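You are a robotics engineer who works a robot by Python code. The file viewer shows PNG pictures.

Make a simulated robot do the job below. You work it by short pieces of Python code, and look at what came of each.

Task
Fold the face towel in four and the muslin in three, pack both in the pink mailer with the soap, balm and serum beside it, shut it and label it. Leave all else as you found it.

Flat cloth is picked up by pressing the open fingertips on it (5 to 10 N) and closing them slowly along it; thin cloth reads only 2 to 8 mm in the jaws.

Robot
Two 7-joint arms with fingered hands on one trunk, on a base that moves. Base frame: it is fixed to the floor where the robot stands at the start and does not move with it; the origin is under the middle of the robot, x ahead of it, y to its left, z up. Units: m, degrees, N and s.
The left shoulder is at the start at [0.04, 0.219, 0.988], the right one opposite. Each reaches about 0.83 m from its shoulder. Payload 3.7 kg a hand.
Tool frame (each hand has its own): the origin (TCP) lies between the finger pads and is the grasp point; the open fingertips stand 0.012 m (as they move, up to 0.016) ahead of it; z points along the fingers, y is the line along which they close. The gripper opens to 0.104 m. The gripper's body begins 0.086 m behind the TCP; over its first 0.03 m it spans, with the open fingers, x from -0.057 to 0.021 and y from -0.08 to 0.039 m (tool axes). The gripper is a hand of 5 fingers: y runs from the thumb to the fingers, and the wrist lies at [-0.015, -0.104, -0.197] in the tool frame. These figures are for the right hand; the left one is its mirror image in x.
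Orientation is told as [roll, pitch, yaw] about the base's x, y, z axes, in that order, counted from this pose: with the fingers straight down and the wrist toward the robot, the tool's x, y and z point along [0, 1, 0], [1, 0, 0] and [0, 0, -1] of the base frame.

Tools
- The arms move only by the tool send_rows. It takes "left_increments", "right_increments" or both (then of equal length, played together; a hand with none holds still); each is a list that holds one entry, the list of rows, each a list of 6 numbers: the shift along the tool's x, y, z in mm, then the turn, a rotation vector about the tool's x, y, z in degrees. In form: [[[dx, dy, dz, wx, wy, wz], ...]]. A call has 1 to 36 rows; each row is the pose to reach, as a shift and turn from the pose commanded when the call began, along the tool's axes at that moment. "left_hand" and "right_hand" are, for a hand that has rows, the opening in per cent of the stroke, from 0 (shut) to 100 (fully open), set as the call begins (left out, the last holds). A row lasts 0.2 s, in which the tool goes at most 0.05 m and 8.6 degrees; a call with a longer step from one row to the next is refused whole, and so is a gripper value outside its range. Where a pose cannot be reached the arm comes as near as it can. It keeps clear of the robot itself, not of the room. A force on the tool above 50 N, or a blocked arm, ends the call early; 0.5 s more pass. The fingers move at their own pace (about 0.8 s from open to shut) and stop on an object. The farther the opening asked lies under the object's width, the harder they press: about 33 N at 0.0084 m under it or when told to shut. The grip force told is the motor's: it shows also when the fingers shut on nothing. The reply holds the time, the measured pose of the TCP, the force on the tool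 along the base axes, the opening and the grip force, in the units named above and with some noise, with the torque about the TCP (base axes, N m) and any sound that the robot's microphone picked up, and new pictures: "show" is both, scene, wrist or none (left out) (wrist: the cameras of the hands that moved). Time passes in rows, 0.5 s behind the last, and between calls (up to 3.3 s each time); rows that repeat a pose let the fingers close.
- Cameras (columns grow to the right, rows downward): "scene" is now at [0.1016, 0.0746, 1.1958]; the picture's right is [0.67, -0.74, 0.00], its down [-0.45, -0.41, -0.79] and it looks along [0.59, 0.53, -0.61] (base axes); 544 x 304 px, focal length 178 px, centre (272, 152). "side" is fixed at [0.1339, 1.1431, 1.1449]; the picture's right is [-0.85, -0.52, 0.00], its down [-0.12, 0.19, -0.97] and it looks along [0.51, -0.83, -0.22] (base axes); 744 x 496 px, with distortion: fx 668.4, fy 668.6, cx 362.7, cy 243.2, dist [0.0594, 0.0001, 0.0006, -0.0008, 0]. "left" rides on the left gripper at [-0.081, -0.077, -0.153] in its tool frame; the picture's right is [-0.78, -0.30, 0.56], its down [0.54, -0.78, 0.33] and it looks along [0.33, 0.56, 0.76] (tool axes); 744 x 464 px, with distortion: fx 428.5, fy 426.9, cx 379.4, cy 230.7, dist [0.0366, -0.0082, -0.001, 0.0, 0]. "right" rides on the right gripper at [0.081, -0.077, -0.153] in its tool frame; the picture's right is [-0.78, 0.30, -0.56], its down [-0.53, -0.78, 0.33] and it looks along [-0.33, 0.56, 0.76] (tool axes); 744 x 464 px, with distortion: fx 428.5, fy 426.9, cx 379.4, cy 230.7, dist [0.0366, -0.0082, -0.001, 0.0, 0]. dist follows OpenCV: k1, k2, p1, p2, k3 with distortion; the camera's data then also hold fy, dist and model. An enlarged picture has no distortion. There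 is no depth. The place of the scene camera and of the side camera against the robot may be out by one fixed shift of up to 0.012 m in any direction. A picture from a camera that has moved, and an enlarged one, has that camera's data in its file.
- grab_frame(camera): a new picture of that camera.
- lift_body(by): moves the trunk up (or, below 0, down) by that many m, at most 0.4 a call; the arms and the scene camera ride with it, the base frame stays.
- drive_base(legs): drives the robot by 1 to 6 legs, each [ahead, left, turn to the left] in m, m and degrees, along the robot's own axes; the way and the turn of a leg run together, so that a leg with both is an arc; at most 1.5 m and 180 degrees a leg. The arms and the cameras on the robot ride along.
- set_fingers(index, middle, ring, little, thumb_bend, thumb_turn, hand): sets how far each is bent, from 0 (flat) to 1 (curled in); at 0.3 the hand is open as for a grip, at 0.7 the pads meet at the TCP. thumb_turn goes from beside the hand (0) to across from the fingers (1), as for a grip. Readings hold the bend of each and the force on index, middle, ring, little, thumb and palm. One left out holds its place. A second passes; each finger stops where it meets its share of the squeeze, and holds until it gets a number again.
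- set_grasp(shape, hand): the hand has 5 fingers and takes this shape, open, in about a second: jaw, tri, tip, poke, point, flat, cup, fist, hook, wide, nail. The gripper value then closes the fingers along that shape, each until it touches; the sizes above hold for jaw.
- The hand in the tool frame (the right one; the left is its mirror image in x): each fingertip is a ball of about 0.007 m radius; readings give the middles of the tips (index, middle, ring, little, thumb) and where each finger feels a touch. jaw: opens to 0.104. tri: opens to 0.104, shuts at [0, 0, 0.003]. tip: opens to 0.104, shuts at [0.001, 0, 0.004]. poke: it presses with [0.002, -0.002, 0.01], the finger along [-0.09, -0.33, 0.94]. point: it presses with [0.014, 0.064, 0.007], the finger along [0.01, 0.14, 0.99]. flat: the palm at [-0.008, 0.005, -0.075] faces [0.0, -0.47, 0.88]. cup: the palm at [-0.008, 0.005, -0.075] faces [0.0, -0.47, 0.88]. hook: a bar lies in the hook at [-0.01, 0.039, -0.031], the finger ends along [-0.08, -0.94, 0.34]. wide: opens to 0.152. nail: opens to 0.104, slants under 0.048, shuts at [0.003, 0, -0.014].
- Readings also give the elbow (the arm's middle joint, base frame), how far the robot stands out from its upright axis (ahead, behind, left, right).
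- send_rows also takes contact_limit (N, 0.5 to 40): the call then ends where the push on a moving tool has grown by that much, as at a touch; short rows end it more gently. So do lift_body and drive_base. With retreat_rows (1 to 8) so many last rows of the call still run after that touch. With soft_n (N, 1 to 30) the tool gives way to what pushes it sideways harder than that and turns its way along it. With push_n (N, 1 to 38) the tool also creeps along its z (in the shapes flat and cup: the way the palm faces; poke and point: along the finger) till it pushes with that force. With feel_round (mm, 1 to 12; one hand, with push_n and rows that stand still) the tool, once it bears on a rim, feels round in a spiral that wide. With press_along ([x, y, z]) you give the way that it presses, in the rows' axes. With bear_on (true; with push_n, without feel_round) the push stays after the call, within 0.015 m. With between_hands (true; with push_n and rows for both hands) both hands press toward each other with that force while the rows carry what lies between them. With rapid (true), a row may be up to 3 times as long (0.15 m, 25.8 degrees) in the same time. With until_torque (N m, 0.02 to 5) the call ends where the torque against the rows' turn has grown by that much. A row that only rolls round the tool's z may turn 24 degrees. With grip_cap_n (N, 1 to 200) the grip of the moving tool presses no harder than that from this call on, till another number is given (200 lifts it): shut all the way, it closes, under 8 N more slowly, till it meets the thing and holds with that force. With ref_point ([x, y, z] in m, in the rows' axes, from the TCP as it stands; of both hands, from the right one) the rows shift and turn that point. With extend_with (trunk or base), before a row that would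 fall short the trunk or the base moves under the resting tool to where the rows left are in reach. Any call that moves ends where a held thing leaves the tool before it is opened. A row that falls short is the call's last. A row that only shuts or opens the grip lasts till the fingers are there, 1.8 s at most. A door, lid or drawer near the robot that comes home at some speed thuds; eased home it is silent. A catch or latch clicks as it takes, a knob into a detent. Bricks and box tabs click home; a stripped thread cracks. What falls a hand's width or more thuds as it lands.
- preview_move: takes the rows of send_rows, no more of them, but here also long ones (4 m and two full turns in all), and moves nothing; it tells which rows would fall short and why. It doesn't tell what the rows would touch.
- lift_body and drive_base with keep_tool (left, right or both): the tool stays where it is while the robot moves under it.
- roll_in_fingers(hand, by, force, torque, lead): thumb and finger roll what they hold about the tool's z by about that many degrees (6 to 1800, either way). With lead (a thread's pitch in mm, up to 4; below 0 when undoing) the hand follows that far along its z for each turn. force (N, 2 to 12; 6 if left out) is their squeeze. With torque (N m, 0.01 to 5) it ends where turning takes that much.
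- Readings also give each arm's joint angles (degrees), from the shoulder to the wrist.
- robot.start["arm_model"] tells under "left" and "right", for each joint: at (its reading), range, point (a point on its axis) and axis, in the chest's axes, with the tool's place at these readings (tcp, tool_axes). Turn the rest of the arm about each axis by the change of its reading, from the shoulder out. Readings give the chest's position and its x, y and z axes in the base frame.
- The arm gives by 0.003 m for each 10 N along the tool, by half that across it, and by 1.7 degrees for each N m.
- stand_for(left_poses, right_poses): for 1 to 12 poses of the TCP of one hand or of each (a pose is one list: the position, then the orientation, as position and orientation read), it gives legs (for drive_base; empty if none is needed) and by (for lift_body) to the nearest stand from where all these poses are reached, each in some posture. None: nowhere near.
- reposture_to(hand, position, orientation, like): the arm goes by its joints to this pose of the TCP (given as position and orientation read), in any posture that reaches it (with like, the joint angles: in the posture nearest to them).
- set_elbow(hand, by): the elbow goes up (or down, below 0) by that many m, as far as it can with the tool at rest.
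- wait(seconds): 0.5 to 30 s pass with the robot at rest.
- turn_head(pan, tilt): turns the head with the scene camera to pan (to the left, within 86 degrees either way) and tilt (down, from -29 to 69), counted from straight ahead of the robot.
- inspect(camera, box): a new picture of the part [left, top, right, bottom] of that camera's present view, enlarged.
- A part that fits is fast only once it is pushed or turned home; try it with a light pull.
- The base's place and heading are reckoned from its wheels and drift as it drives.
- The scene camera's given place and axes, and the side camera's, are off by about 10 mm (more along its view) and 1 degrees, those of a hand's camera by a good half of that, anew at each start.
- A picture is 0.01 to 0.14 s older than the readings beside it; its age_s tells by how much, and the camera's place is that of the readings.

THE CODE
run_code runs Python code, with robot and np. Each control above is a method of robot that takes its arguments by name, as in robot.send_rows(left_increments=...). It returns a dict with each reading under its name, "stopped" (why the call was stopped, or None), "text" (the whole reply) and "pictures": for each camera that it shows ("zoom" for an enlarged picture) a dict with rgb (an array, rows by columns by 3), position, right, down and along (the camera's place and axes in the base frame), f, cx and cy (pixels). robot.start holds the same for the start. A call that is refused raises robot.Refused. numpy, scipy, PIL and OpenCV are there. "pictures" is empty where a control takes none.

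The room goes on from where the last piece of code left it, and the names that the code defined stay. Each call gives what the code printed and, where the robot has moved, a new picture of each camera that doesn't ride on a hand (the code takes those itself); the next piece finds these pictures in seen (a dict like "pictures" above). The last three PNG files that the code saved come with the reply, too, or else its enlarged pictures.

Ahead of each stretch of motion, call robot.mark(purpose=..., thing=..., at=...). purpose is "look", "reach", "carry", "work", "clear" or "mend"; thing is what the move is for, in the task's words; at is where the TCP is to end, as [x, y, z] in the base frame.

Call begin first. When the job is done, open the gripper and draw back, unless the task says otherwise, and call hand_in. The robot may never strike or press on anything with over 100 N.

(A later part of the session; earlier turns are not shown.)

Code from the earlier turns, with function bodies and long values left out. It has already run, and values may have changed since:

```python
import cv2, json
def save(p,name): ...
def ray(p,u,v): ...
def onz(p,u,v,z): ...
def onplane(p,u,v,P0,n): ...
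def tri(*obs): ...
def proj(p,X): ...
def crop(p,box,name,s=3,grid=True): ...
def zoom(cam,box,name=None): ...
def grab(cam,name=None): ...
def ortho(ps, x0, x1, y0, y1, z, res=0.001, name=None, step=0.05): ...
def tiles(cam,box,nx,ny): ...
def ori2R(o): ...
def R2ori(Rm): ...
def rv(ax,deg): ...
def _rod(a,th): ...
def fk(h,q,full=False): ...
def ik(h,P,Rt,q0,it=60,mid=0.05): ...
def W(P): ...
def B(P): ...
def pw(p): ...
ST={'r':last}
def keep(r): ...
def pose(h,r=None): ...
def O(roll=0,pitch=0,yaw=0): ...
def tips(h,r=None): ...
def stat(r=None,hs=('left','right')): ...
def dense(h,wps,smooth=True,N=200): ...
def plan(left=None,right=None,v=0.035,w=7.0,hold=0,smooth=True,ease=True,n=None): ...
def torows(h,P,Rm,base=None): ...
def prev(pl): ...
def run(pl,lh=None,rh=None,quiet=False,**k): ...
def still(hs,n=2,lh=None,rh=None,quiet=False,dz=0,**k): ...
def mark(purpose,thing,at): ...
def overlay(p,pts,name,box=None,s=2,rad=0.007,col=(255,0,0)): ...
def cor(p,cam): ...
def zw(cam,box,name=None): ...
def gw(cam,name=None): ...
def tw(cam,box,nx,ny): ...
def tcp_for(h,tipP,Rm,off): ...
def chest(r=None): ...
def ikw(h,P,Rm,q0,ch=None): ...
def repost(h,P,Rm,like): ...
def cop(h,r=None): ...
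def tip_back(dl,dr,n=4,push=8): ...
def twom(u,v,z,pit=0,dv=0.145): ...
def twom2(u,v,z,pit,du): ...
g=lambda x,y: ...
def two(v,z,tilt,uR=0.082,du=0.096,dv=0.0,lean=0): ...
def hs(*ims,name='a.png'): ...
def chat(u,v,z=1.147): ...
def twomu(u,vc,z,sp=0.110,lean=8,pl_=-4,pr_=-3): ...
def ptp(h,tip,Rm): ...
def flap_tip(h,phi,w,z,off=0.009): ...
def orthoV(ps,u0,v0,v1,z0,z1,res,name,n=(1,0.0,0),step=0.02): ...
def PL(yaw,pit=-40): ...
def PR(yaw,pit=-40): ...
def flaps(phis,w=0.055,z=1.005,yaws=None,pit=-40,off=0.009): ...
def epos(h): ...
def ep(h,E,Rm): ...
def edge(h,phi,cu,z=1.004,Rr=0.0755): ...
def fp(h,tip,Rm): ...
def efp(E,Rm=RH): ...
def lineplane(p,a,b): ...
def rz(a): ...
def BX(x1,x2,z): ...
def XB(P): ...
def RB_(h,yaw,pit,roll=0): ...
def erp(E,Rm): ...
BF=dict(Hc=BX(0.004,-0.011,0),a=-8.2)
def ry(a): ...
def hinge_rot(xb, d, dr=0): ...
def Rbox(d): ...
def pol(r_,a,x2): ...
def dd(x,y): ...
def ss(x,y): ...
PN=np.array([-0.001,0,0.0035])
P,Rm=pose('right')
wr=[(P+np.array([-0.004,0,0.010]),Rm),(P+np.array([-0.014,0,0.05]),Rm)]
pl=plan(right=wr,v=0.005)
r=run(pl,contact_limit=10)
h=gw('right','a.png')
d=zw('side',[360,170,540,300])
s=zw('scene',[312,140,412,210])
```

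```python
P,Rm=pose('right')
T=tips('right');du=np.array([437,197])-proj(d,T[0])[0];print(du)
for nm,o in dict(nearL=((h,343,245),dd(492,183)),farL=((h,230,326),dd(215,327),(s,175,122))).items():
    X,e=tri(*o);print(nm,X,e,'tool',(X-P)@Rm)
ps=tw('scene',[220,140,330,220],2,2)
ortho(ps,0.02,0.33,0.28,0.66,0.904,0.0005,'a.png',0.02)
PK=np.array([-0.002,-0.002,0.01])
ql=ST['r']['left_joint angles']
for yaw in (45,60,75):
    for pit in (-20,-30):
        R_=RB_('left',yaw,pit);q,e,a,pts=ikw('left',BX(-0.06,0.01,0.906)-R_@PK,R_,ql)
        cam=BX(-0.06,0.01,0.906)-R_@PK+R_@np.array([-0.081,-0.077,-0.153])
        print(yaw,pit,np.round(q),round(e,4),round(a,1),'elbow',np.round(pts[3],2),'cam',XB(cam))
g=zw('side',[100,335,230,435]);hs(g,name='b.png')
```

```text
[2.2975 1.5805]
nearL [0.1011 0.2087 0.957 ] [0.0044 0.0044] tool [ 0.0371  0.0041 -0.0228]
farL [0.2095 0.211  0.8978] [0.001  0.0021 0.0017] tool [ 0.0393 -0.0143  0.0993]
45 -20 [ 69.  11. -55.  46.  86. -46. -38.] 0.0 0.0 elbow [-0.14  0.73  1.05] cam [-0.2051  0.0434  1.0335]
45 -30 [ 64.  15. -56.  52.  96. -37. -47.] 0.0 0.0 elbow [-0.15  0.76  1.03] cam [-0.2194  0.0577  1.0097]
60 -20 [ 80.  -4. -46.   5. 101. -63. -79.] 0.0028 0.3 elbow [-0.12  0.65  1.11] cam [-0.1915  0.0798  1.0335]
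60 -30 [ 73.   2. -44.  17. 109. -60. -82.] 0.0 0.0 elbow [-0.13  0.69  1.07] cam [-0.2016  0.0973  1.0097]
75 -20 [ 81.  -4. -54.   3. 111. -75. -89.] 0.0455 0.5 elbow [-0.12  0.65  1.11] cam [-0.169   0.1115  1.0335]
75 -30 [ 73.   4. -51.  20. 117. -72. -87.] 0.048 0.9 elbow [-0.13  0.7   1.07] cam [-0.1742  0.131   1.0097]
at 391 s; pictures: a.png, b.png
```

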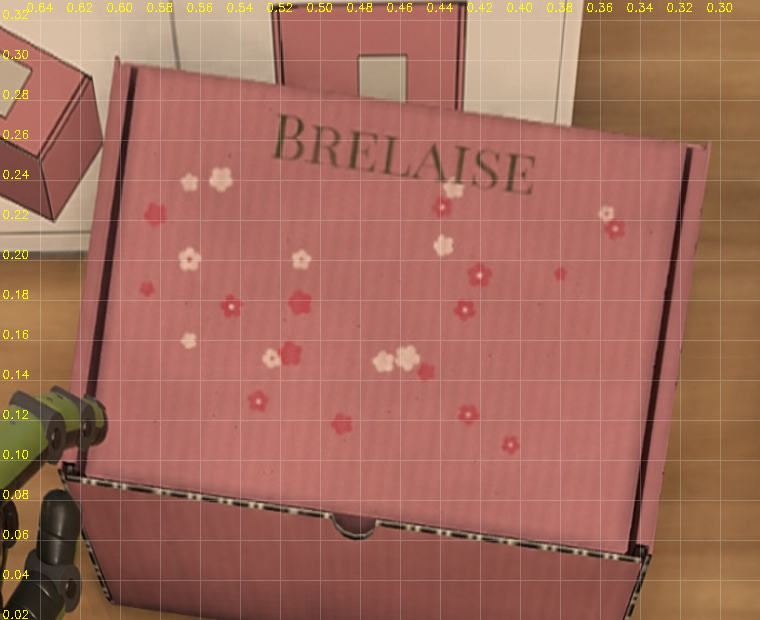

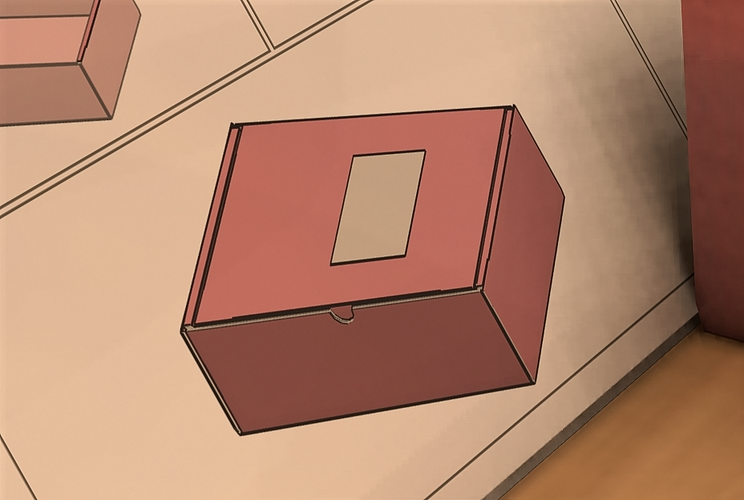

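```python
Hm=cv2.getPerspectiveTransform(np.float32([[232,124],[514,106],[483,290],[181,330]]),np.float32([[0,0.149],[0,-0.149],[-0.206,-0.149],[-0.206,0.149]]))
print(cv2.perspectiveTransform(np.float32([[[353,155],[425,150],[405,256],[331,265]]]),Hm))
C4=np.array([[0.33-62*0.0005,0.66-117*0.0005],[0.33-145*0.0005,0.66-710*0.0005],[0.33-560*0.0005,0.66-649*0.0005],[0.33-478*0.0005,0.66-62*0.0005]])
print(C4,C4.mean(0),np.degrees(np.arctan2(C4[1,0]-C4[0,0],C4[0,1]-C4[1,1])),np.degrees(np.arctan2(C4[2,0]-C4[3,0],C4[3,1]-C4[2,1])))
print(XB(np.c_[C4,np.zeros(4)]))
```

```text
[[[-0.0431  0.0199]
  [-0.0438 -0.0564]
  [-0.1587 -0.0567]
  [-0.1591  0.0186]]]
[[0.299  0.6015]
 [0.2575 0.305 ]
 [0.05   0.3355]
 [0.091  0.629 ]] [0.1744 0.4677] -7.96771512855139 -7.9523780056009645
[[ 0.0029  0.1487  0.    ]
 [ 0.0041 -0.1507  0.    ]
 [-0.2056 -0.1501  0.    ]
 [-0.2069  0.1462  0.    ]]
at 391 s; pictures: none, as the robot has not moved
```

```python
BF['a']=-8.0
mark('reach','label',BX(-0.065,0.11,0.99))
r=keep(robot.set_grasp(shape='poke',hand='left'));print(r['right_finger forces'])
P,Rm=pose('right');RP=RB_('left',50,-20);RR=RB_('right',0,-70)
wr=[(P+np.array([-0.003,0.004,0.035]),Rm),([0.122,0.30,1.0],O(0,-70,-4)),(BX(-0.133,-0.0205,0.988)-RR@PN,RR)]
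Pl,Rl=pose('left')
wl=[(Pl+np.array([0.012,0.02,0.025]),RB_('left',17,-33)),(BX(-0.15,0.145,1.01)-RB_('left',35,-25)@PK,RB_('left',35,-25)),(BX(-0.07,0.125,0.99)-RP@PK,RP)]
pl=plan(left=wl,right=wr,v=0.025,w=5,hold=1)
rp=prev(pl)
if 'every row is in reach' in rp['text']:
    mark('carry','label',wr[-1][0])
    r=run(pl)
    h=gw('right');l=gw('left');hs(l,h,name='a.png');d=zw('side',[300,140,540,320]);hs(d,name='b.png');s=zw('scene',[225,135,335,215]);hs(s,name='c.png')
```

```text
[3.8, 2.3, 0.0, 0.0, 6.6, 0.0]
21 rows: every row is in reach
left fingertips at the last pose, as now bent (base frame): [[0.537, 0.615, 0.997], [0.529, 0.639, 1.041], [0.538, 0.653, 1.044], [0.545, 0.665, 1.049], [0.519, 0.618, 1.034]]
right fingertips at the last pose, as now bent (base frame): [[0.485, 0.474, 0.993], [0.485, 0.457, 0.994], [0.492, 0.439, 1.008], [0.482, 0.419, 1.016], [0.479, 0.467, 0.984]]
t 398.2 stopped: None
left [0.2251 0.5902 1.0003] [  0.  -20.  -57.9] F [-0.4 -0.5  0.2] open 0.0 grip 0.0 ff [0.0, 0.0, 0.1, 0.0, 0.0, 0.0] q [75.6, 17.8, -41.9, 41.1, 89.3, -66.0, -51.1]
right [0.1385 0.4523 0.9913] [ -0.8 -70.5  -7.2] F [-0.1  0.2 -0.1] open 0.0001 grip 6.1 ff [3.8, 2.4, 0.0, 0.0, 6.6, 0.0] q [29.1, 2.7, -47.3, 92.3, -74.5, -56.5, 77.7]
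  > right_touch: [[0.0063, 0.0, 0.0041], [-0.0104, 0.0006, 0.0028], -, -, [0.0, -0.0004, 0.0032]]
  > left joints allow a turn about the tool's z of: [10.0, -130.0]
  > right joints allow a turn about the tool's z of: [30.0, -280.0]
at 398 s; pictures: scene, side, a.png, b.png, c.png
```

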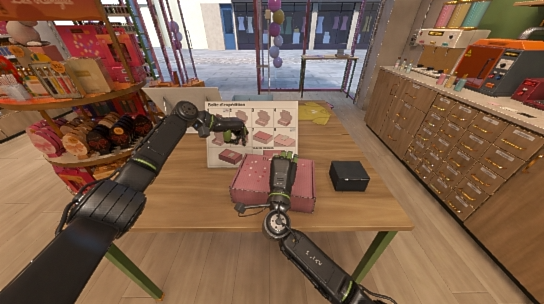

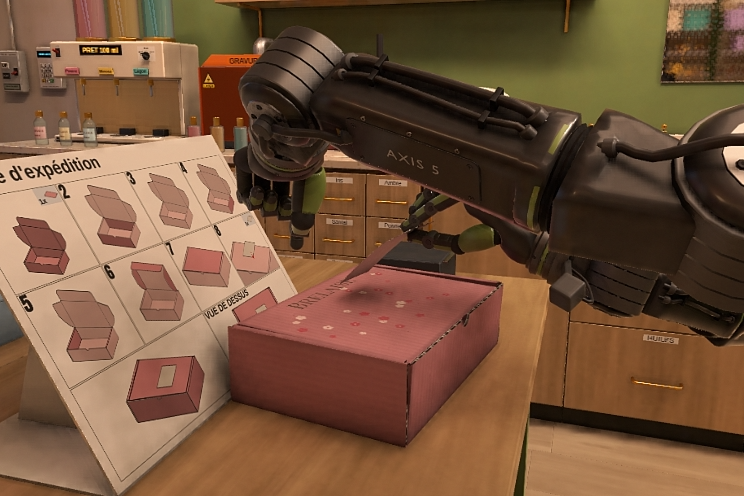

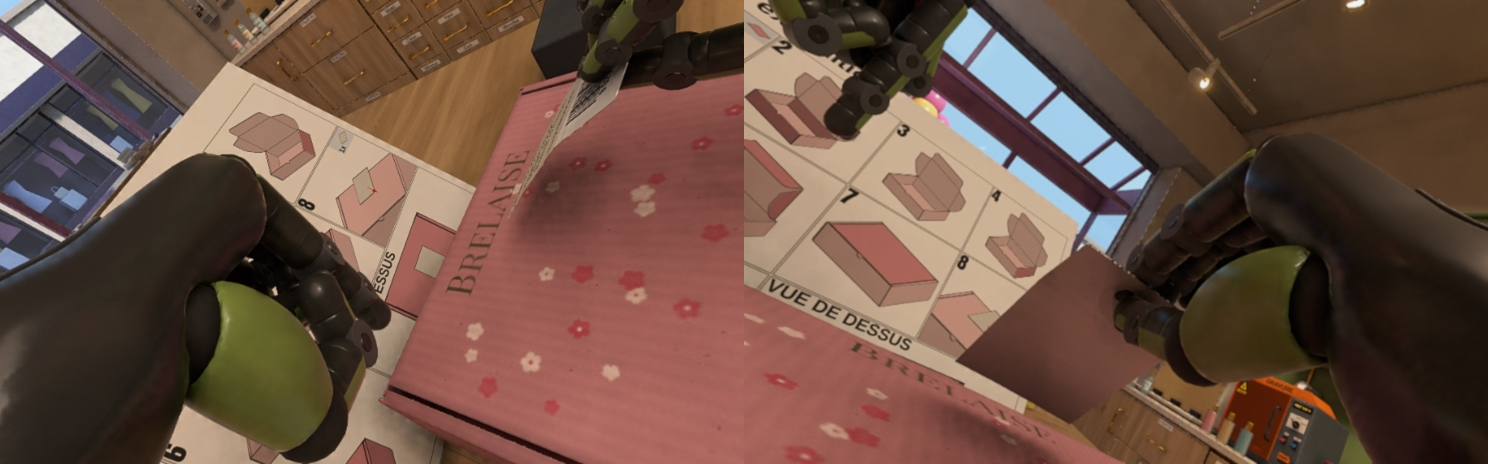

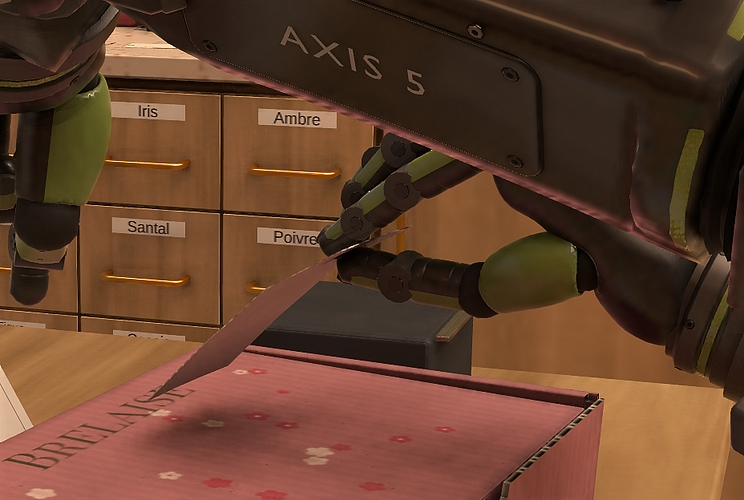

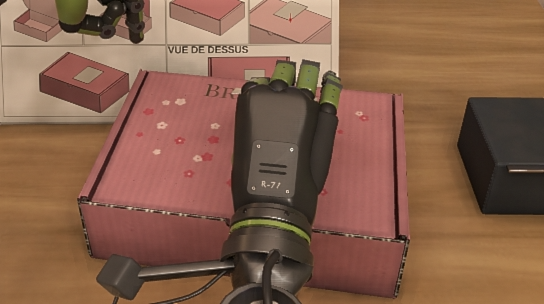

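```python
zl=zw('left',[440,10,700,240]);hs(zl,name='a.png')
zr=zw('right',[190,220,450,440]);hs(zr,name='b.png')
T=tips('right');du=np.array([333,240])-proj(d,T[0])[0];print(du)
P,Rm=pose('right')
for nm,o in dict(farL=((h,213,361),dd(148,401),(l,508,216)),farR=((h,329,423),dd(228,364)),nearL=((h,341,244),dd(410,229),(l,613,100))).items():
    X,e=tri(*o);print(nm,'box',XB(X),e,'tool',(X-P)@Rm)
print('pinch',XB(P+Rm@PN),XB(T[[0,1,4]]))
print('lid corners by left cam',XB(onz(l,379,402,0.905)),XB(onz(l,521,88,0.905)))
```

```text
[0.5952 6.1622]
farL box [-0.0592  0.018   0.9263] [0.001  0.0018 0.0009] tool [ 0.0397 -0.0358  0.0929]
farR box [-0.0591 -0.0577  0.9234] [0.0007 0.0007] tool [-0.036 -0.039  0.094]
nearL box [-0.1591  0.0176  1.0028] [0.0054 0.0166 0.0143] tool [ 0.039   0.0029 -0.0268]
pinch [-0.1315 -0.0224  0.9901] [[-0.1291 -0.0159  0.9945]
 [-0.13   -0.0331  0.9957]
 [-0.1345 -0.0217  0.9854]]
lid corners by left cam [0.0018 0.1501 0.905 ] [-0.0019 -0.1498  0.905 ]
at 398 s; pictures: a.png, b.png
```

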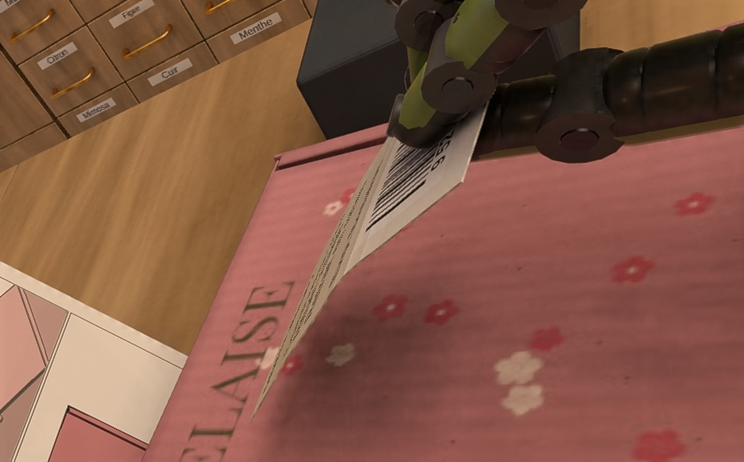

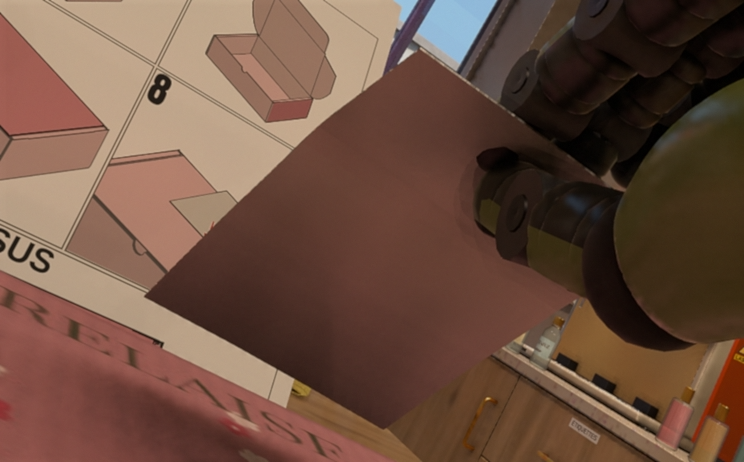

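```python
P,Rm=pose('right')
RR1=RB_('right',0.3,-70);RR2=RB_('right',0.3,-67)
wr=[(BX(-0.1145,-0.0222,0.976)-RR1@PN,RR1),(BX(-0.1165,-0.0222,0.967)-RR1@PN,RR1),(BX(-0.126,-0.0222,0.951)-RR2@PN,RR2),(BX(-0.1315,-0.0222,0.938)-RR2@PN,RR2)]
RP=RB_('left',53,-24)
wl=[(BX(-0.068,0.10,0.985)-RP@PK,RP),(BX(-0.064,0.07,0.972)-RP@PK,RP),(BX(-0.060,0.03,0.952)-RP@PK,RP),(BX(-0.058,0.002,0.932)-RP@PK,RP)]
pl=plan(left=wl,right=wr,v=0.012,w=3,hold=1)
rp=prev(pl)
if 'every row is in reach' in rp['text']:
    mark('carry','label',wr[-1][0])
    r=run(pl)
    h=gw('right');l=gw('left');hs(l,h,name='a.png');d=zw('side',[300,170,540,350]);hs(d,name='b.png');s=zw('scene',[225,135,335,215]);hs(s,name='c.png')
    print(XB(tips('left')),XB(tips('right')[[0,1,4]]))
```

```text
16 rows: every row is in reach
left fingertips at the last pose, as now bent (base frame): [[0.555, 0.495, 0.939], [0.547, 0.521, 0.983], [0.555, 0.536, 0.989], [0.561, 0.547, 0.994], [0.538, 0.508, 0.978]]
right fingertips at the last pose, as now bent (base frame): [[0.485, 0.474, 0.941], [0.485, 0.457, 0.941], [0.493, 0.439, 0.955], [0.484, 0.42, 0.964], [0.479, 0.467, 0.932]]
t 401.9 stopped: None
left [0.2178 0.4672 0.9392] [ -0.3 -23.7 -60.9] F [-0.6  0.7  0.3] open 0.0 grip 0.1 ff [0.0, 0.0, 0.1, 0.0, 0.0, 0.1] q [68.8, 6.4, -41.9, 40.2, 86.1, -55.2, -52.7]
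right [0.1374 0.4535 0.9389] [  0.1 -66.9  -8.1] F [-0.1 -0.6  0.6] open 0.0001 grip 6.8 ff [3.9, 2.3, 0.0, 0.0, 6.6, 0.0] q [26.2, 2.6, -48.0, 87.6, -77.0, -56.4, 83.5]
  > right_touch: [[0.0064, -0.0004, 0.0044], [-0.011, -0.0001, 0.0037], -, -, [-0.0007, 0.0, 0.0022]]
  > left joints allow a turn about the tool's z of: [10.0, -130.0]
  > right joints allow a turn about the tool's z of: [30.0, -310.0]
[[-0.0587  0.001   0.9371]
 [-0.0646  0.028   0.98  ]
 [-0.0555  0.0427  0.9868]
 [-0.0492  0.0531  0.991 ]
 [-0.0745  0.0167  0.9753]] [[-0.1301 -0.0148  0.9417]
 [-0.131  -0.032   0.943 ]
 [-0.1361 -0.0206  0.933 ]]
at 402 s; pictures: scene, side, a.png, b.png, c.png
```

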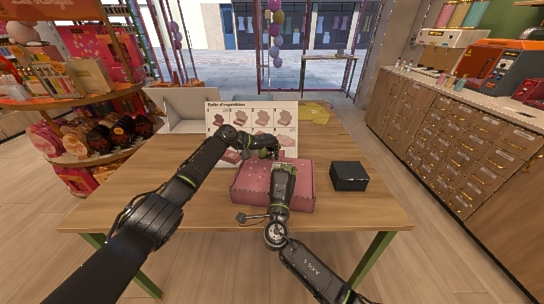

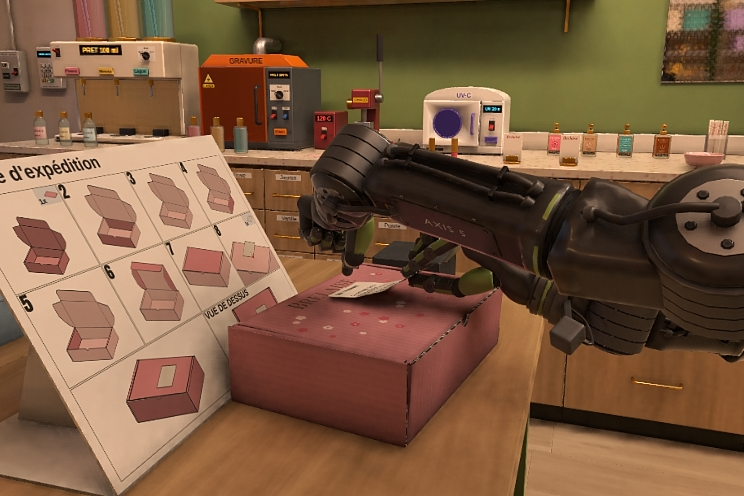

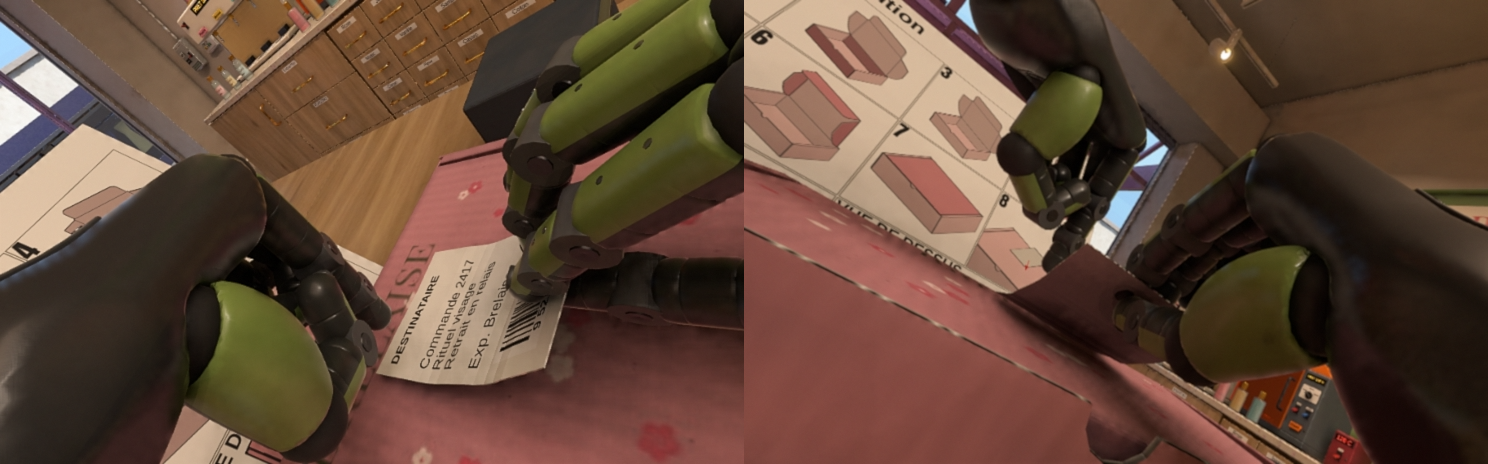

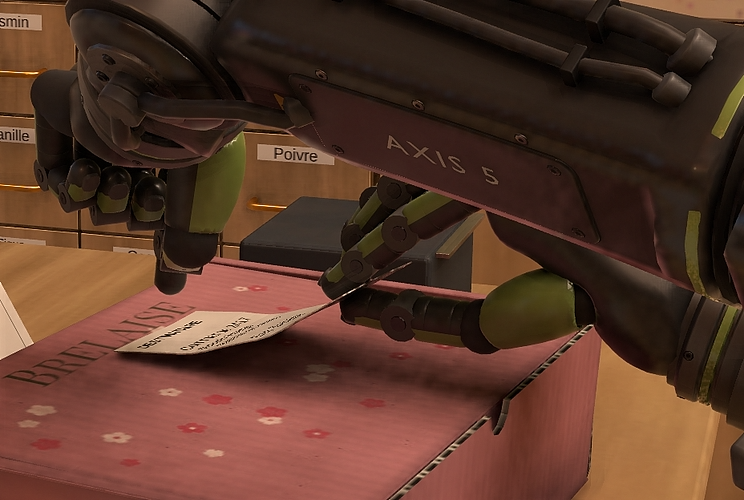

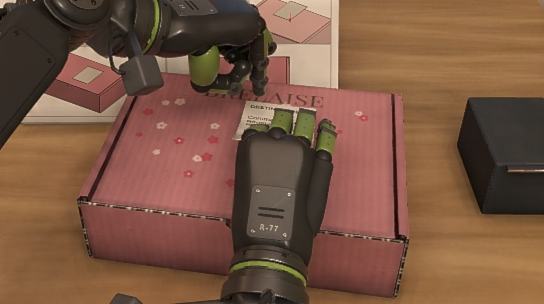

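```python
fl=XB(onz(l,378,375,0.9065));fr=XB(onz(l,434,252,0.9065));print(fl,fr,'lid BR',XB(onz(l,440,156,0.905)))
print('scene',XB(onz(s,246,101,0.9065)),XB(onz(s,316,108,0.9065)))
Pl,Rl=pose('left');P,Rm=pose('right')
cam=Pl+Rl@np.array([-0.081,-0.077,-0.153])+np.array([0,0,-0.026]);mcp=P+Rm@np.array([0.006,0.027,-0.077]);print('cam-knuckle',np.linalg.norm(cam-mcp),XB(cam),XB(mcp))
if abs(fl[0]+0.041)<0.008 and abs((fl[1]+fr[1])/2+0.02)<0.008:
    tg=BX(-0.056,0.0,0.896)
    pl=plan(left=[(tg-RP@PK,RP)],v=0.004,ease=False)
    mark('work','label',BX(-0.056,0.0,0.906)-RP@PK)
    r=run(pl,contact_limit=5);stat(r,('right',))
    print(XB(tips('left')[0]))
    l=gw('left','a.png');d=zw('side',[300,200,500,350]);hs(d,name='b.png')
```

```text
[-0.0387  0.0183  0.9065] [-0.0385 -0.0572  0.9065] lid BR [ 0.0021 -0.1505  0.905 ]
scene [-0.0381  0.0173  0.9065] [-0.0385 -0.0588  0.9065]
cam-knuckle 0.0812955778653052 [-0.202   0.0615  1.0227] [-0.1962 -0.0143  0.9939]
t 404.4 stopped: stopped in row 9 (left hand): the force on the tool changed by as much as was asked; the commanded pose now lies on the row's line, as far along as the tool got
left [0.221  0.4658 0.9147] [  0.2 -24.1 -60.9] F [0.  0.1 1.9] open 0.0 grip 0.1 ff [1.6, 0.1, 0.0, 0.1, 0.0, 0.1] q [67.6, 4.4, -40.4, 35.3, 86.9, -53.6, -58.6]
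  > left_touch: [[-0.0028, 0.0009, 0.0101], -, -, -, -]
  > right_touch: [[0.0055, 0.0002, 0.003], [-0.0112, -0.0002, 0.0029], -, -, [0.0, -0.0003, 0.0031]]
  > left joints allow a turn about the tool's z of: [0.0, -120.0]
  > stopped in row 9 (left hand): the force on the tool changed by as much as was asked; the commanded pose now lies on the row's line, as far along as the tool got
t 404.4 stopped: stopped in row 9 (left hand): the force on the tool changed by as much as was asked; the commanded pose now lies on the row's line, as far along as the tool got
right [0.1374 0.4535 0.939 ] [  0.1 -67.1  -8. ] F [0.2 0.9 0.8] open 0.0001 grip 6.3 ff [3.2, 2.9, 0.1, 0.0, 6.2, 0.0] q [26.3, 2.6, -48.0, 87.6, -77.0, -56.4, 83.5]
  > left_touch: [[-0.0028, 0.0009, 0.0101], -, -, -, -]
  > right_touch: [[0.0055, 0.0002, 0.003], [-0.0112, -0.0002, 0.0029], -, -, [0.0, -0.0003, 0.0031]]
  > left joints allow a turn about the tool's z of: [0.0, -120.0]
  > stopped in row 9 (left hand): the force on the tool changed by as much as was asked; the commanded pose now lies on the row's line, as far along as the tool got
[-0.0554  0.0001  0.9126]
at 404 s; pictures: scene, side, a.png, b.png
```

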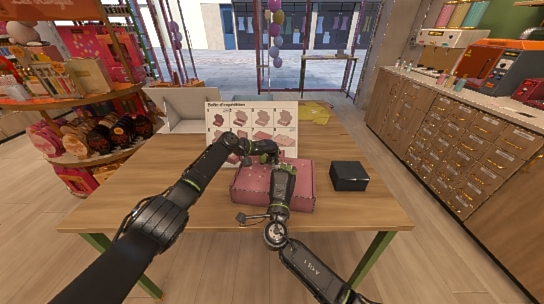

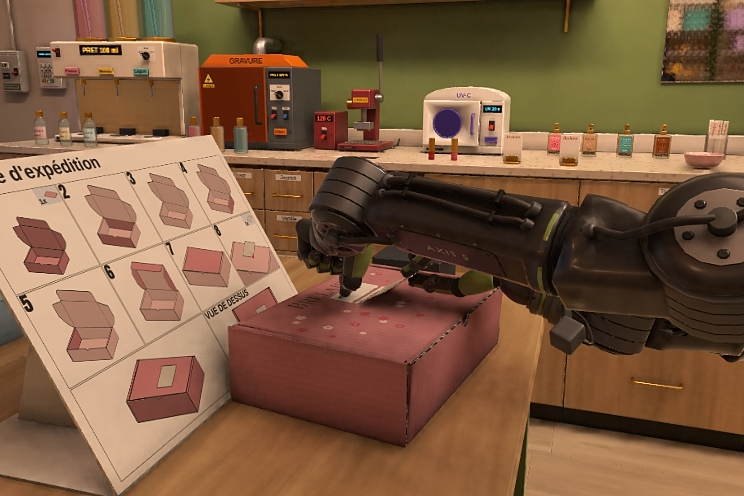

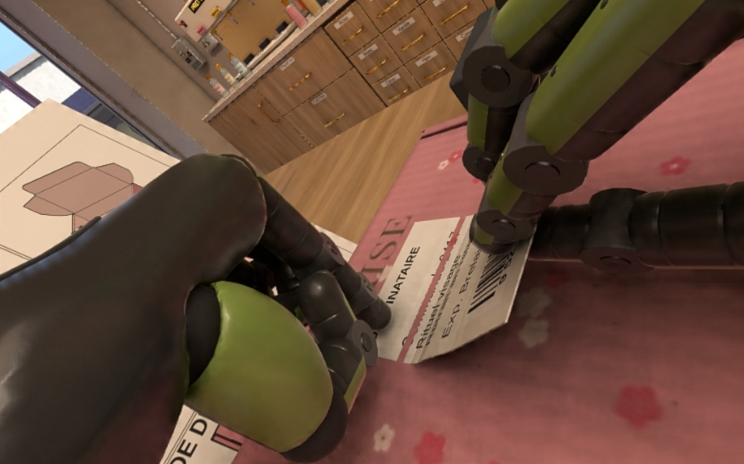

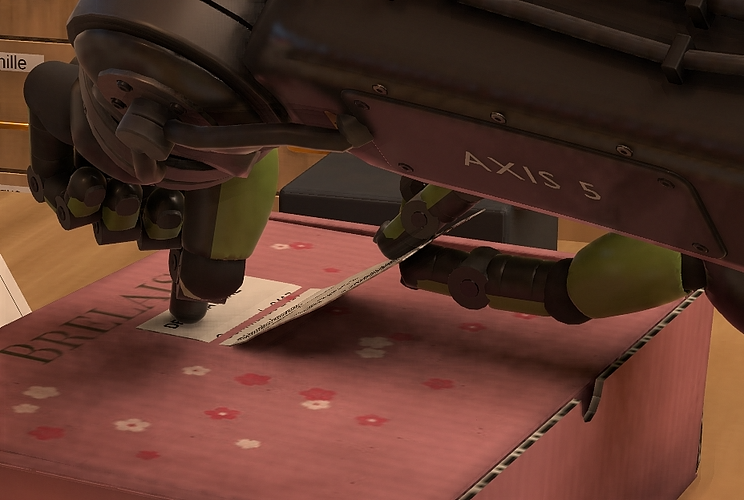

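```python
P,Rm=pose('right');e1=rz(BF['a'])[:,0];e2=rz(BF['a'])[:,1]
r=None
mark('clear','label',[0.0,0.27,0.98])
r=still(['right'],n=2,rh=22,quiet=True)
P,Rm=pose('right')
wr=[(P-0.035*e1+np.array([0,0,0.002]),Rm),(P-0.09*e1-0.03*e2+np.array([0,0,0.018]),RB_('right',3,-64)),([0.02,0.27,0.99],O(0,-48,5))]
pl=plan(right=wr,v=0.025,w=5)
rp=prev(pl)
if 'every row is in reach' in rp['text']:
    r=run(pl);stat(r,('left',))
l=gw('left','a.png');d=zw('side',[300,200,500,350]);hs(d,name='b.png');s=zw('scene',[225,135,335,215]);hs(s,name='c.png')
```

```text
17 rows: every row is in reach
right fingertips at the last pose, as now bent (base frame): [[0.415, 0.274, 1.001], [0.42, 0.257, 1.001], [0.423, 0.24, 1.004], [0.42, 0.224, 1.013], [0.39, 0.26, 0.971]]
t 411.5 stopped: None
right [0.0184 0.2711 0.9897] [ -0.  -48.4   5. ] F [ 0.1 -0.7  0.7] open 0.0246 grip 0.1 ff [0.0, 0.1, 0.0, 0.1, 0.0, 0.1] q [11.1, 46.4, -25.4, 137.9, -13.1, -56.3, 56.4]
  > left_touch: [[-0.0056, 0.0012, 0.0107], -, -, -, -]
  > right joints allow a turn about the tool's z of: [90.0, -60.0]
t 411.5 stopped: None
left [0.2201 0.4638 0.9139] [  0.3 -24.1 -60.9] F [ 1.  -1.   3.1] open 0.0 grip 0.0 ff [2.7, 0.1, 0.0, 0.0, 0.1, 0.0] q [67.7, 4.3, -40.3, 35.0, 87.0, -53.7, -58.7]
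  > left_touch: [[-0.0056, 0.0012, 0.0107], -, -, -, -]
  > right joints allow a turn about the tool's z of: [90.0, -60.0]
at 412 s; pictures: scene, side, a.png, b.png, c.png
```

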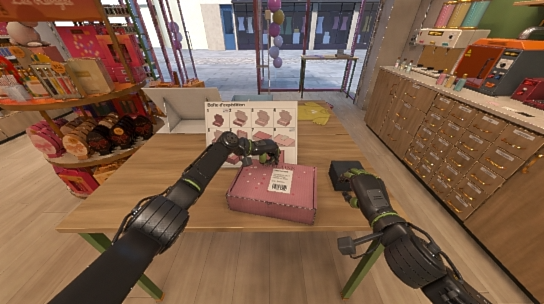

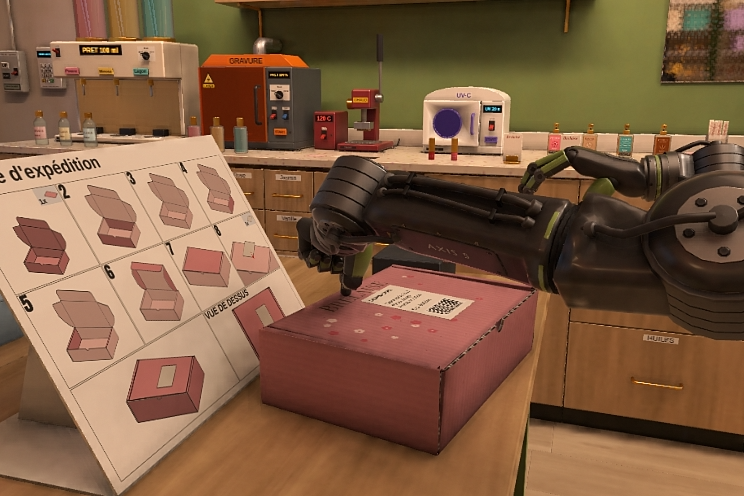

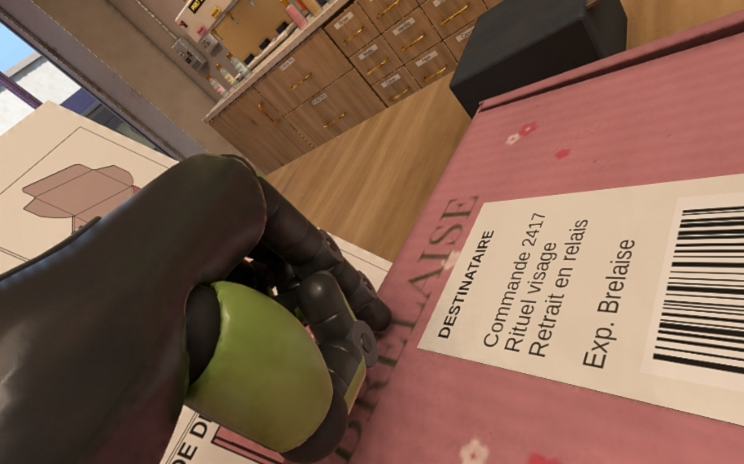

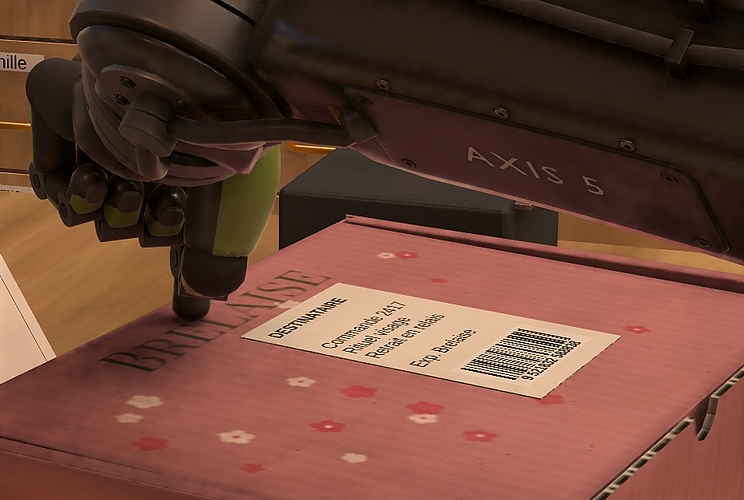

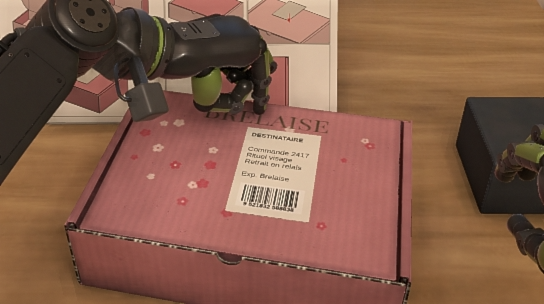

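```python
ps=tw('scene',[215,150,330,230],2,2)
ortho(ps,-0.03,0.30,0.27,0.66,0.904,0.0005,'a.png',0.02)
print('label',[np.round(onz(s,x,y,0.905),4) for x,y in ((247,127),(322,134),(309,222),(229,212))])
print('label by left cam',onz(l,418,347,0.9055),onz(l,484,202,0.9055),'lid BR',onz(l,480,102,0.905))
print(tips('left')[0])
```

```text
label [array([0.1978, 0.4745, 0.905 ]), array([0.1878, 0.3974, 0.905 ]), array([0.0694, 0.4181, 0.905 ]), array([0.0801, 0.4892, 0.905 ])]
label by left cam [0.1987 0.476  0.9055] [0.1854 0.4003 0.9055] lid BR [0.2106 0.3019 0.905 ]
[0.2183 0.4626 0.9121]
at 412 s; pictures: a.png
```

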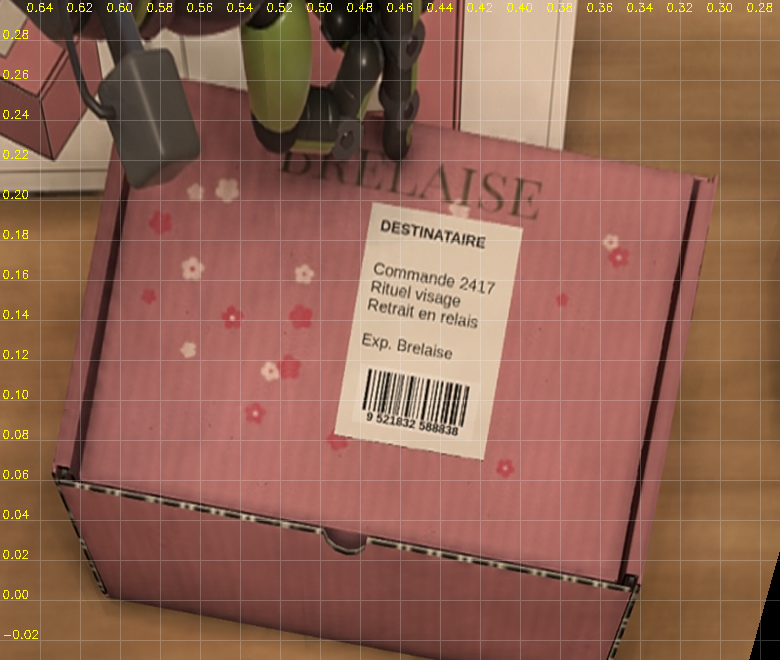

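```python
F0=np.array([0.1925,0.4365,0]);dl=np.array([-0.986,0.164,0])
RP=pose('left')[1]
for sdist,zs in ((0.018,0.9058),(0.046,0.9050),(0.073,0.9042),(0.100,0.9034)):
    Pl,_=pose('left');t=tips('left')[0];tg=F0+sdist*dl+np.array([0,0,zs+0.007+0.001])
    dP=tg-t
    pl=plan(left=[(Pl+dP*0.12+np.array([0,0,0.009]),RP),(Pl+dP*0.88+np.array([0,0,0.008]),RP),(Pl+dP,RP)],n=4,ease=False)
    mark('work','label',Pl+dP)
    r=run(pl,quiet=True)
    r=still(['left'],n=5,push_n=6,quiet=True)
    print(r['stopped'],np.round(tips('left')[0],4),r['left_finger forces'][0],r.get('left_mean force'),[x for x in r['text'].split('\n') if 'sound' in x or 'heard' in x])
l=gw('left','a.png');d=zw('side',[280,220,540,400]);hs(d,name='b.png');s=zw('scene',[215,150,335,230]);hs(s,name='c.png')
```

```text
None [0.1746 0.4406 0.912 ] 5.5 [-1.5, -0.04, 3.98] []
None [0.1486 0.4441 0.9104] 7.0 [0.23, -0.27, 6.21] []
None [0.1208 0.4496 0.9084] 5.4 [1.01, 0.26, 5.67] []
None [0.0921 0.4497 0.9098] 5.6 [-1.76, 0.91, 5.55] []
at 423 s; pictures: scene, side, a.png, b.png, c.png
```

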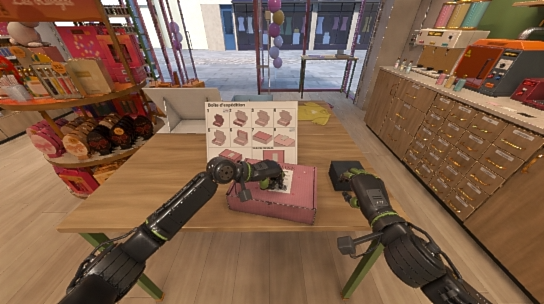

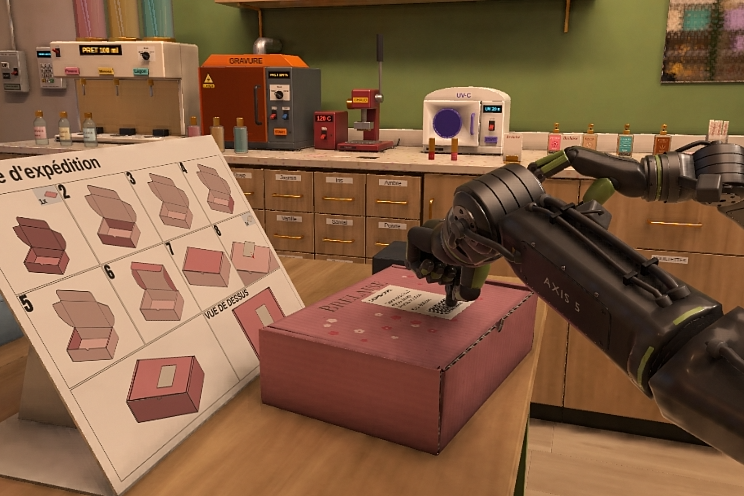

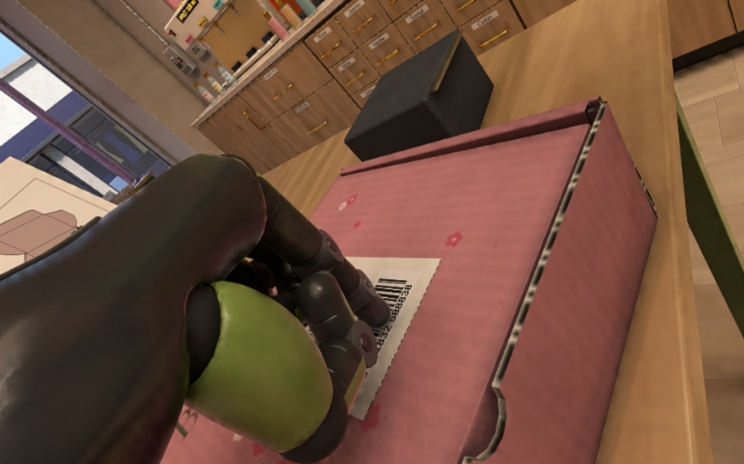

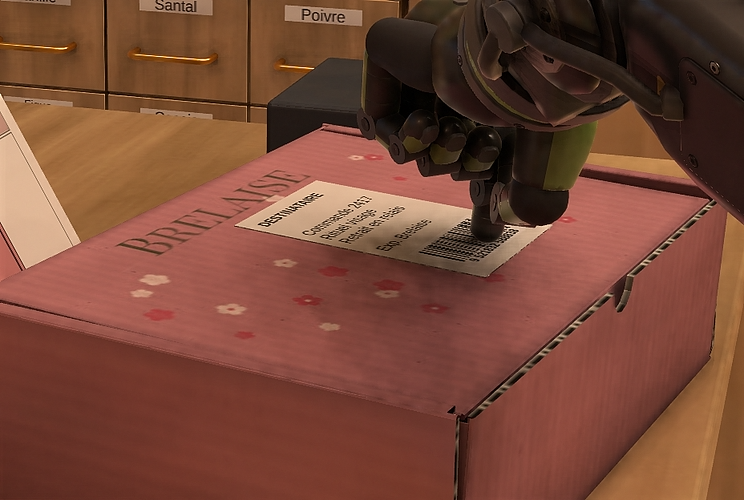

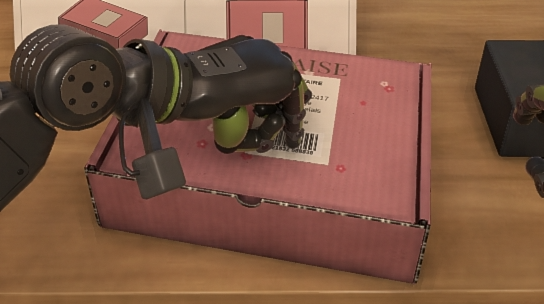

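```python
Pl,Rl=pose('left');t=tips('left')[0];TL=Rl.T@(t-Pl)
R5=O(0,-22,-50)
def lt(p,R_=R5): return (np.array(p,float)-R_@TL,R_)
wl=[(Pl+np.array([-0.004,0,0.018]),Rl),lt([0.035,0.425,0.932]),lt([0.0,0.408,0.922]),lt([-0.002,0.406,0.893])]
pl=plan(left=wl,v=0.018,w=4)
rp=prev(pl)
if 'every row is in reach' in rp['text']:
    mark('mend','pink mailer',wl[-1][0])
    r=run(pl)
    if r['stopped'] is None and max(r['left_finger forces'])<1:
        wl=[lt([0.010,0.404,0.893]),lt([0.043,0.384,0.893])]
        pl=plan(left=wl,v=0.006)
        mark('mend','pink mailer',wl[-1][0])
        r=run(pl,contact_limit=6)
    print(tips('left')[0])
    d=zw('side',[200,200,560,460]);hs(d,name='b.png')
    ps=tw('scene',[215,150,330,230],2,2);ortho(ps,-0.03,0.30,0.27,0.66,0.904,0.0005,'a.png',0.02)
```

```text
14 rows: every row is in reach
left fingertips at the last pose, as now bent (base frame): [[0.355, 0.392, 0.891], [0.342, 0.415, 0.935], [0.348, 0.432, 0.941], [0.352, 0.444, 0.946], [0.336, 0.402, 0.929]]
t 426.8 stopped: None
left [0.0007 0.4088 0.8933] [ -0.1 -21.9 -49.9] F [ 0.4 -0.3  0.4] open 0.0 grip 0.1 ff [0.0, 0.1, 0.0, 0.0, 0.0, 0.0] q [38.9, 19.7, -50.8, 110.5, 34.0, -58.2, 13.2]
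  > left joints allow a turn about the tool's z of: [200.0, -70.0]
t 429.8 stopped: None
left [0.0417 0.3868 0.8933] [ -0.1 -21.9 -49.9] F [-0.6 -0.3  0.5] open 0.0 grip 0.0 ff [0.6, 0.0, 0.0, 0.0, 0.0, 0.1] q [43.9, 14.5, -51.4, 99.0, 36.7, -55.0, 9.4]
  > left_touch: [[0.0023, 0.0073, 0.003], -, -, -, -]
  > left joints allow a turn about the tool's z of: [170.0, -70.0]
[0.0422 0.384  0.8916]
at 430 s; pictures: scene, side, b.png, a.png
```

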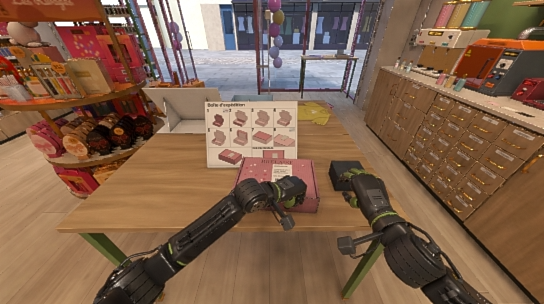

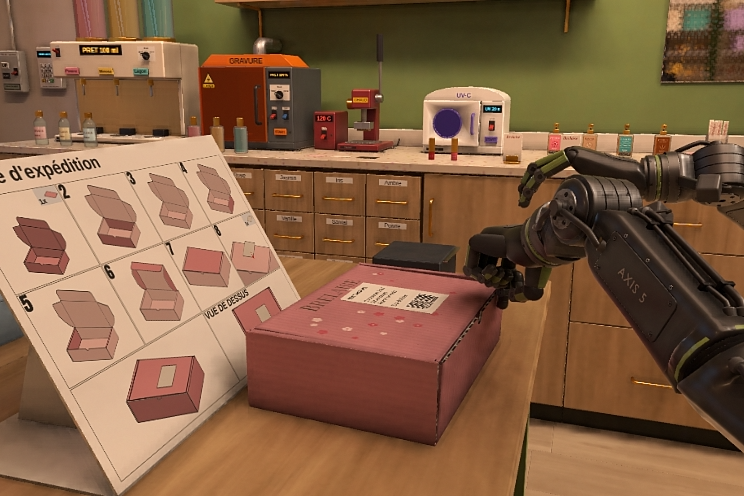

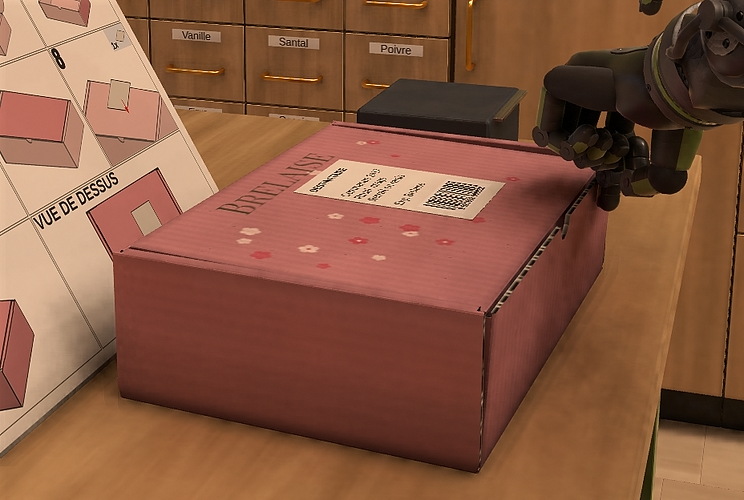

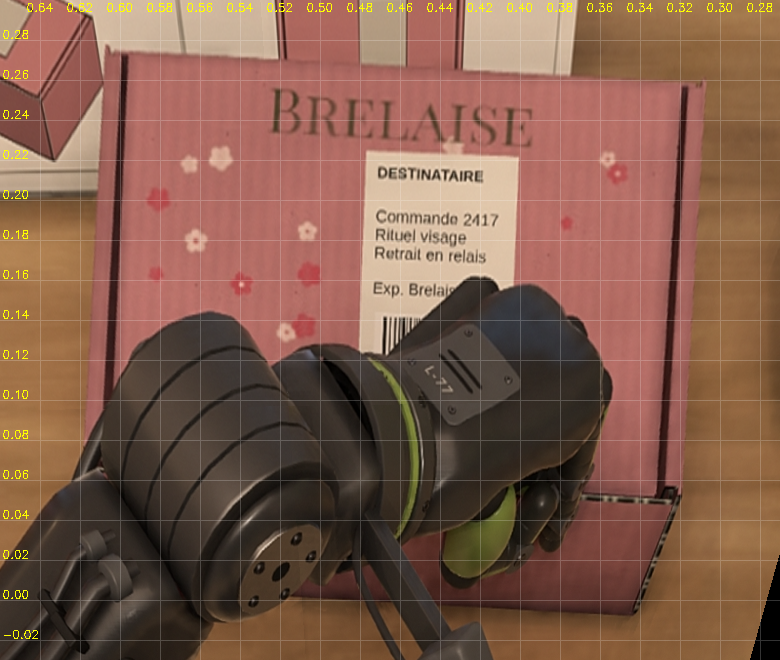

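```python
Pl,Rl=pose('left');P,Rm=pose('right')
wl=[(Pl+np.array([-0.016,0.004,0.006]),Rl),(Pl+np.array([-0.035,0.04,0.075]),O(0,-28,-38)),([0.005,0.69,1.02],O(0,-45,-8))]
wr=[(P+np.array([0,-0.002,0.002]),Rm),(P+np.array([-0.003,-0.015,0.012]),Rm),([0.008,0.235,1.015],O(0,-46,6))]
pl=plan(left=wl,right=wr,v=0.035,w=6)
rp=prev(pl)
if 'every row is in reach' in rp['text']:
    mark('clear','pink mailer',wl[-1][0])
    r=run(pl,rh=100,quiet=True)
    r=keep(robot.set_grasp(shape='jaw',hand='left'));stat(r)
    ps=tw('scene',[215,145,375,230],3,2);ortho(ps,-0.03,0.32,0.08,0.66,0.904,0.0006,'a.png',0.02)
    d=zw('side',[230,230,530,450]);hs(d,name='b.png')
    l=gw('left');h=gw('right');hs(l,h,name='c.png')
```

```text
16 rows: every row is in reach
left fingertips at the last pose, as now bent (base frame): [[0.304, 0.67, 1.019], [0.264, 0.678, 1.051], [0.255, 0.694, 1.054], [0.248, 0.705, 1.057], [0.27, 0.664, 1.047]]
right fingertips at the last pose, as now bent (base frame): [[0.413, 0.237, 1.026], [0.418, 0.221, 1.026], [0.421, 0.204, 1.029], [0.419, 0.187, 1.039], [0.389, 0.222, 0.999]]
t 435.1 stopped: None
left [0.0037 0.691  1.0195] [  0.4 -45.3  -8.7] F [-0.1  0.3  0.2] open 0.0959 grip 0.0 ff [0.0, 0.0, 0.0, 0.1, 0.0, 0.0] q [9.3, 47.5, -11.5, 140.2, 8.7, -55.1, 42.6]
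right [0.0079 0.235  1.0154] [  0.  -45.6   6.1] F [0.2 0.5 0.2] open 0.097 grip 0.1 ff [0.1, 0.0, 0.0, 0.0, 0.1, 0.1] q [10.4, 58.7, -17.8, 140.5, 0.1, -55.0, 59.5]
at 438 s; pictures: scene, side, a.png, b.png, c.png
```

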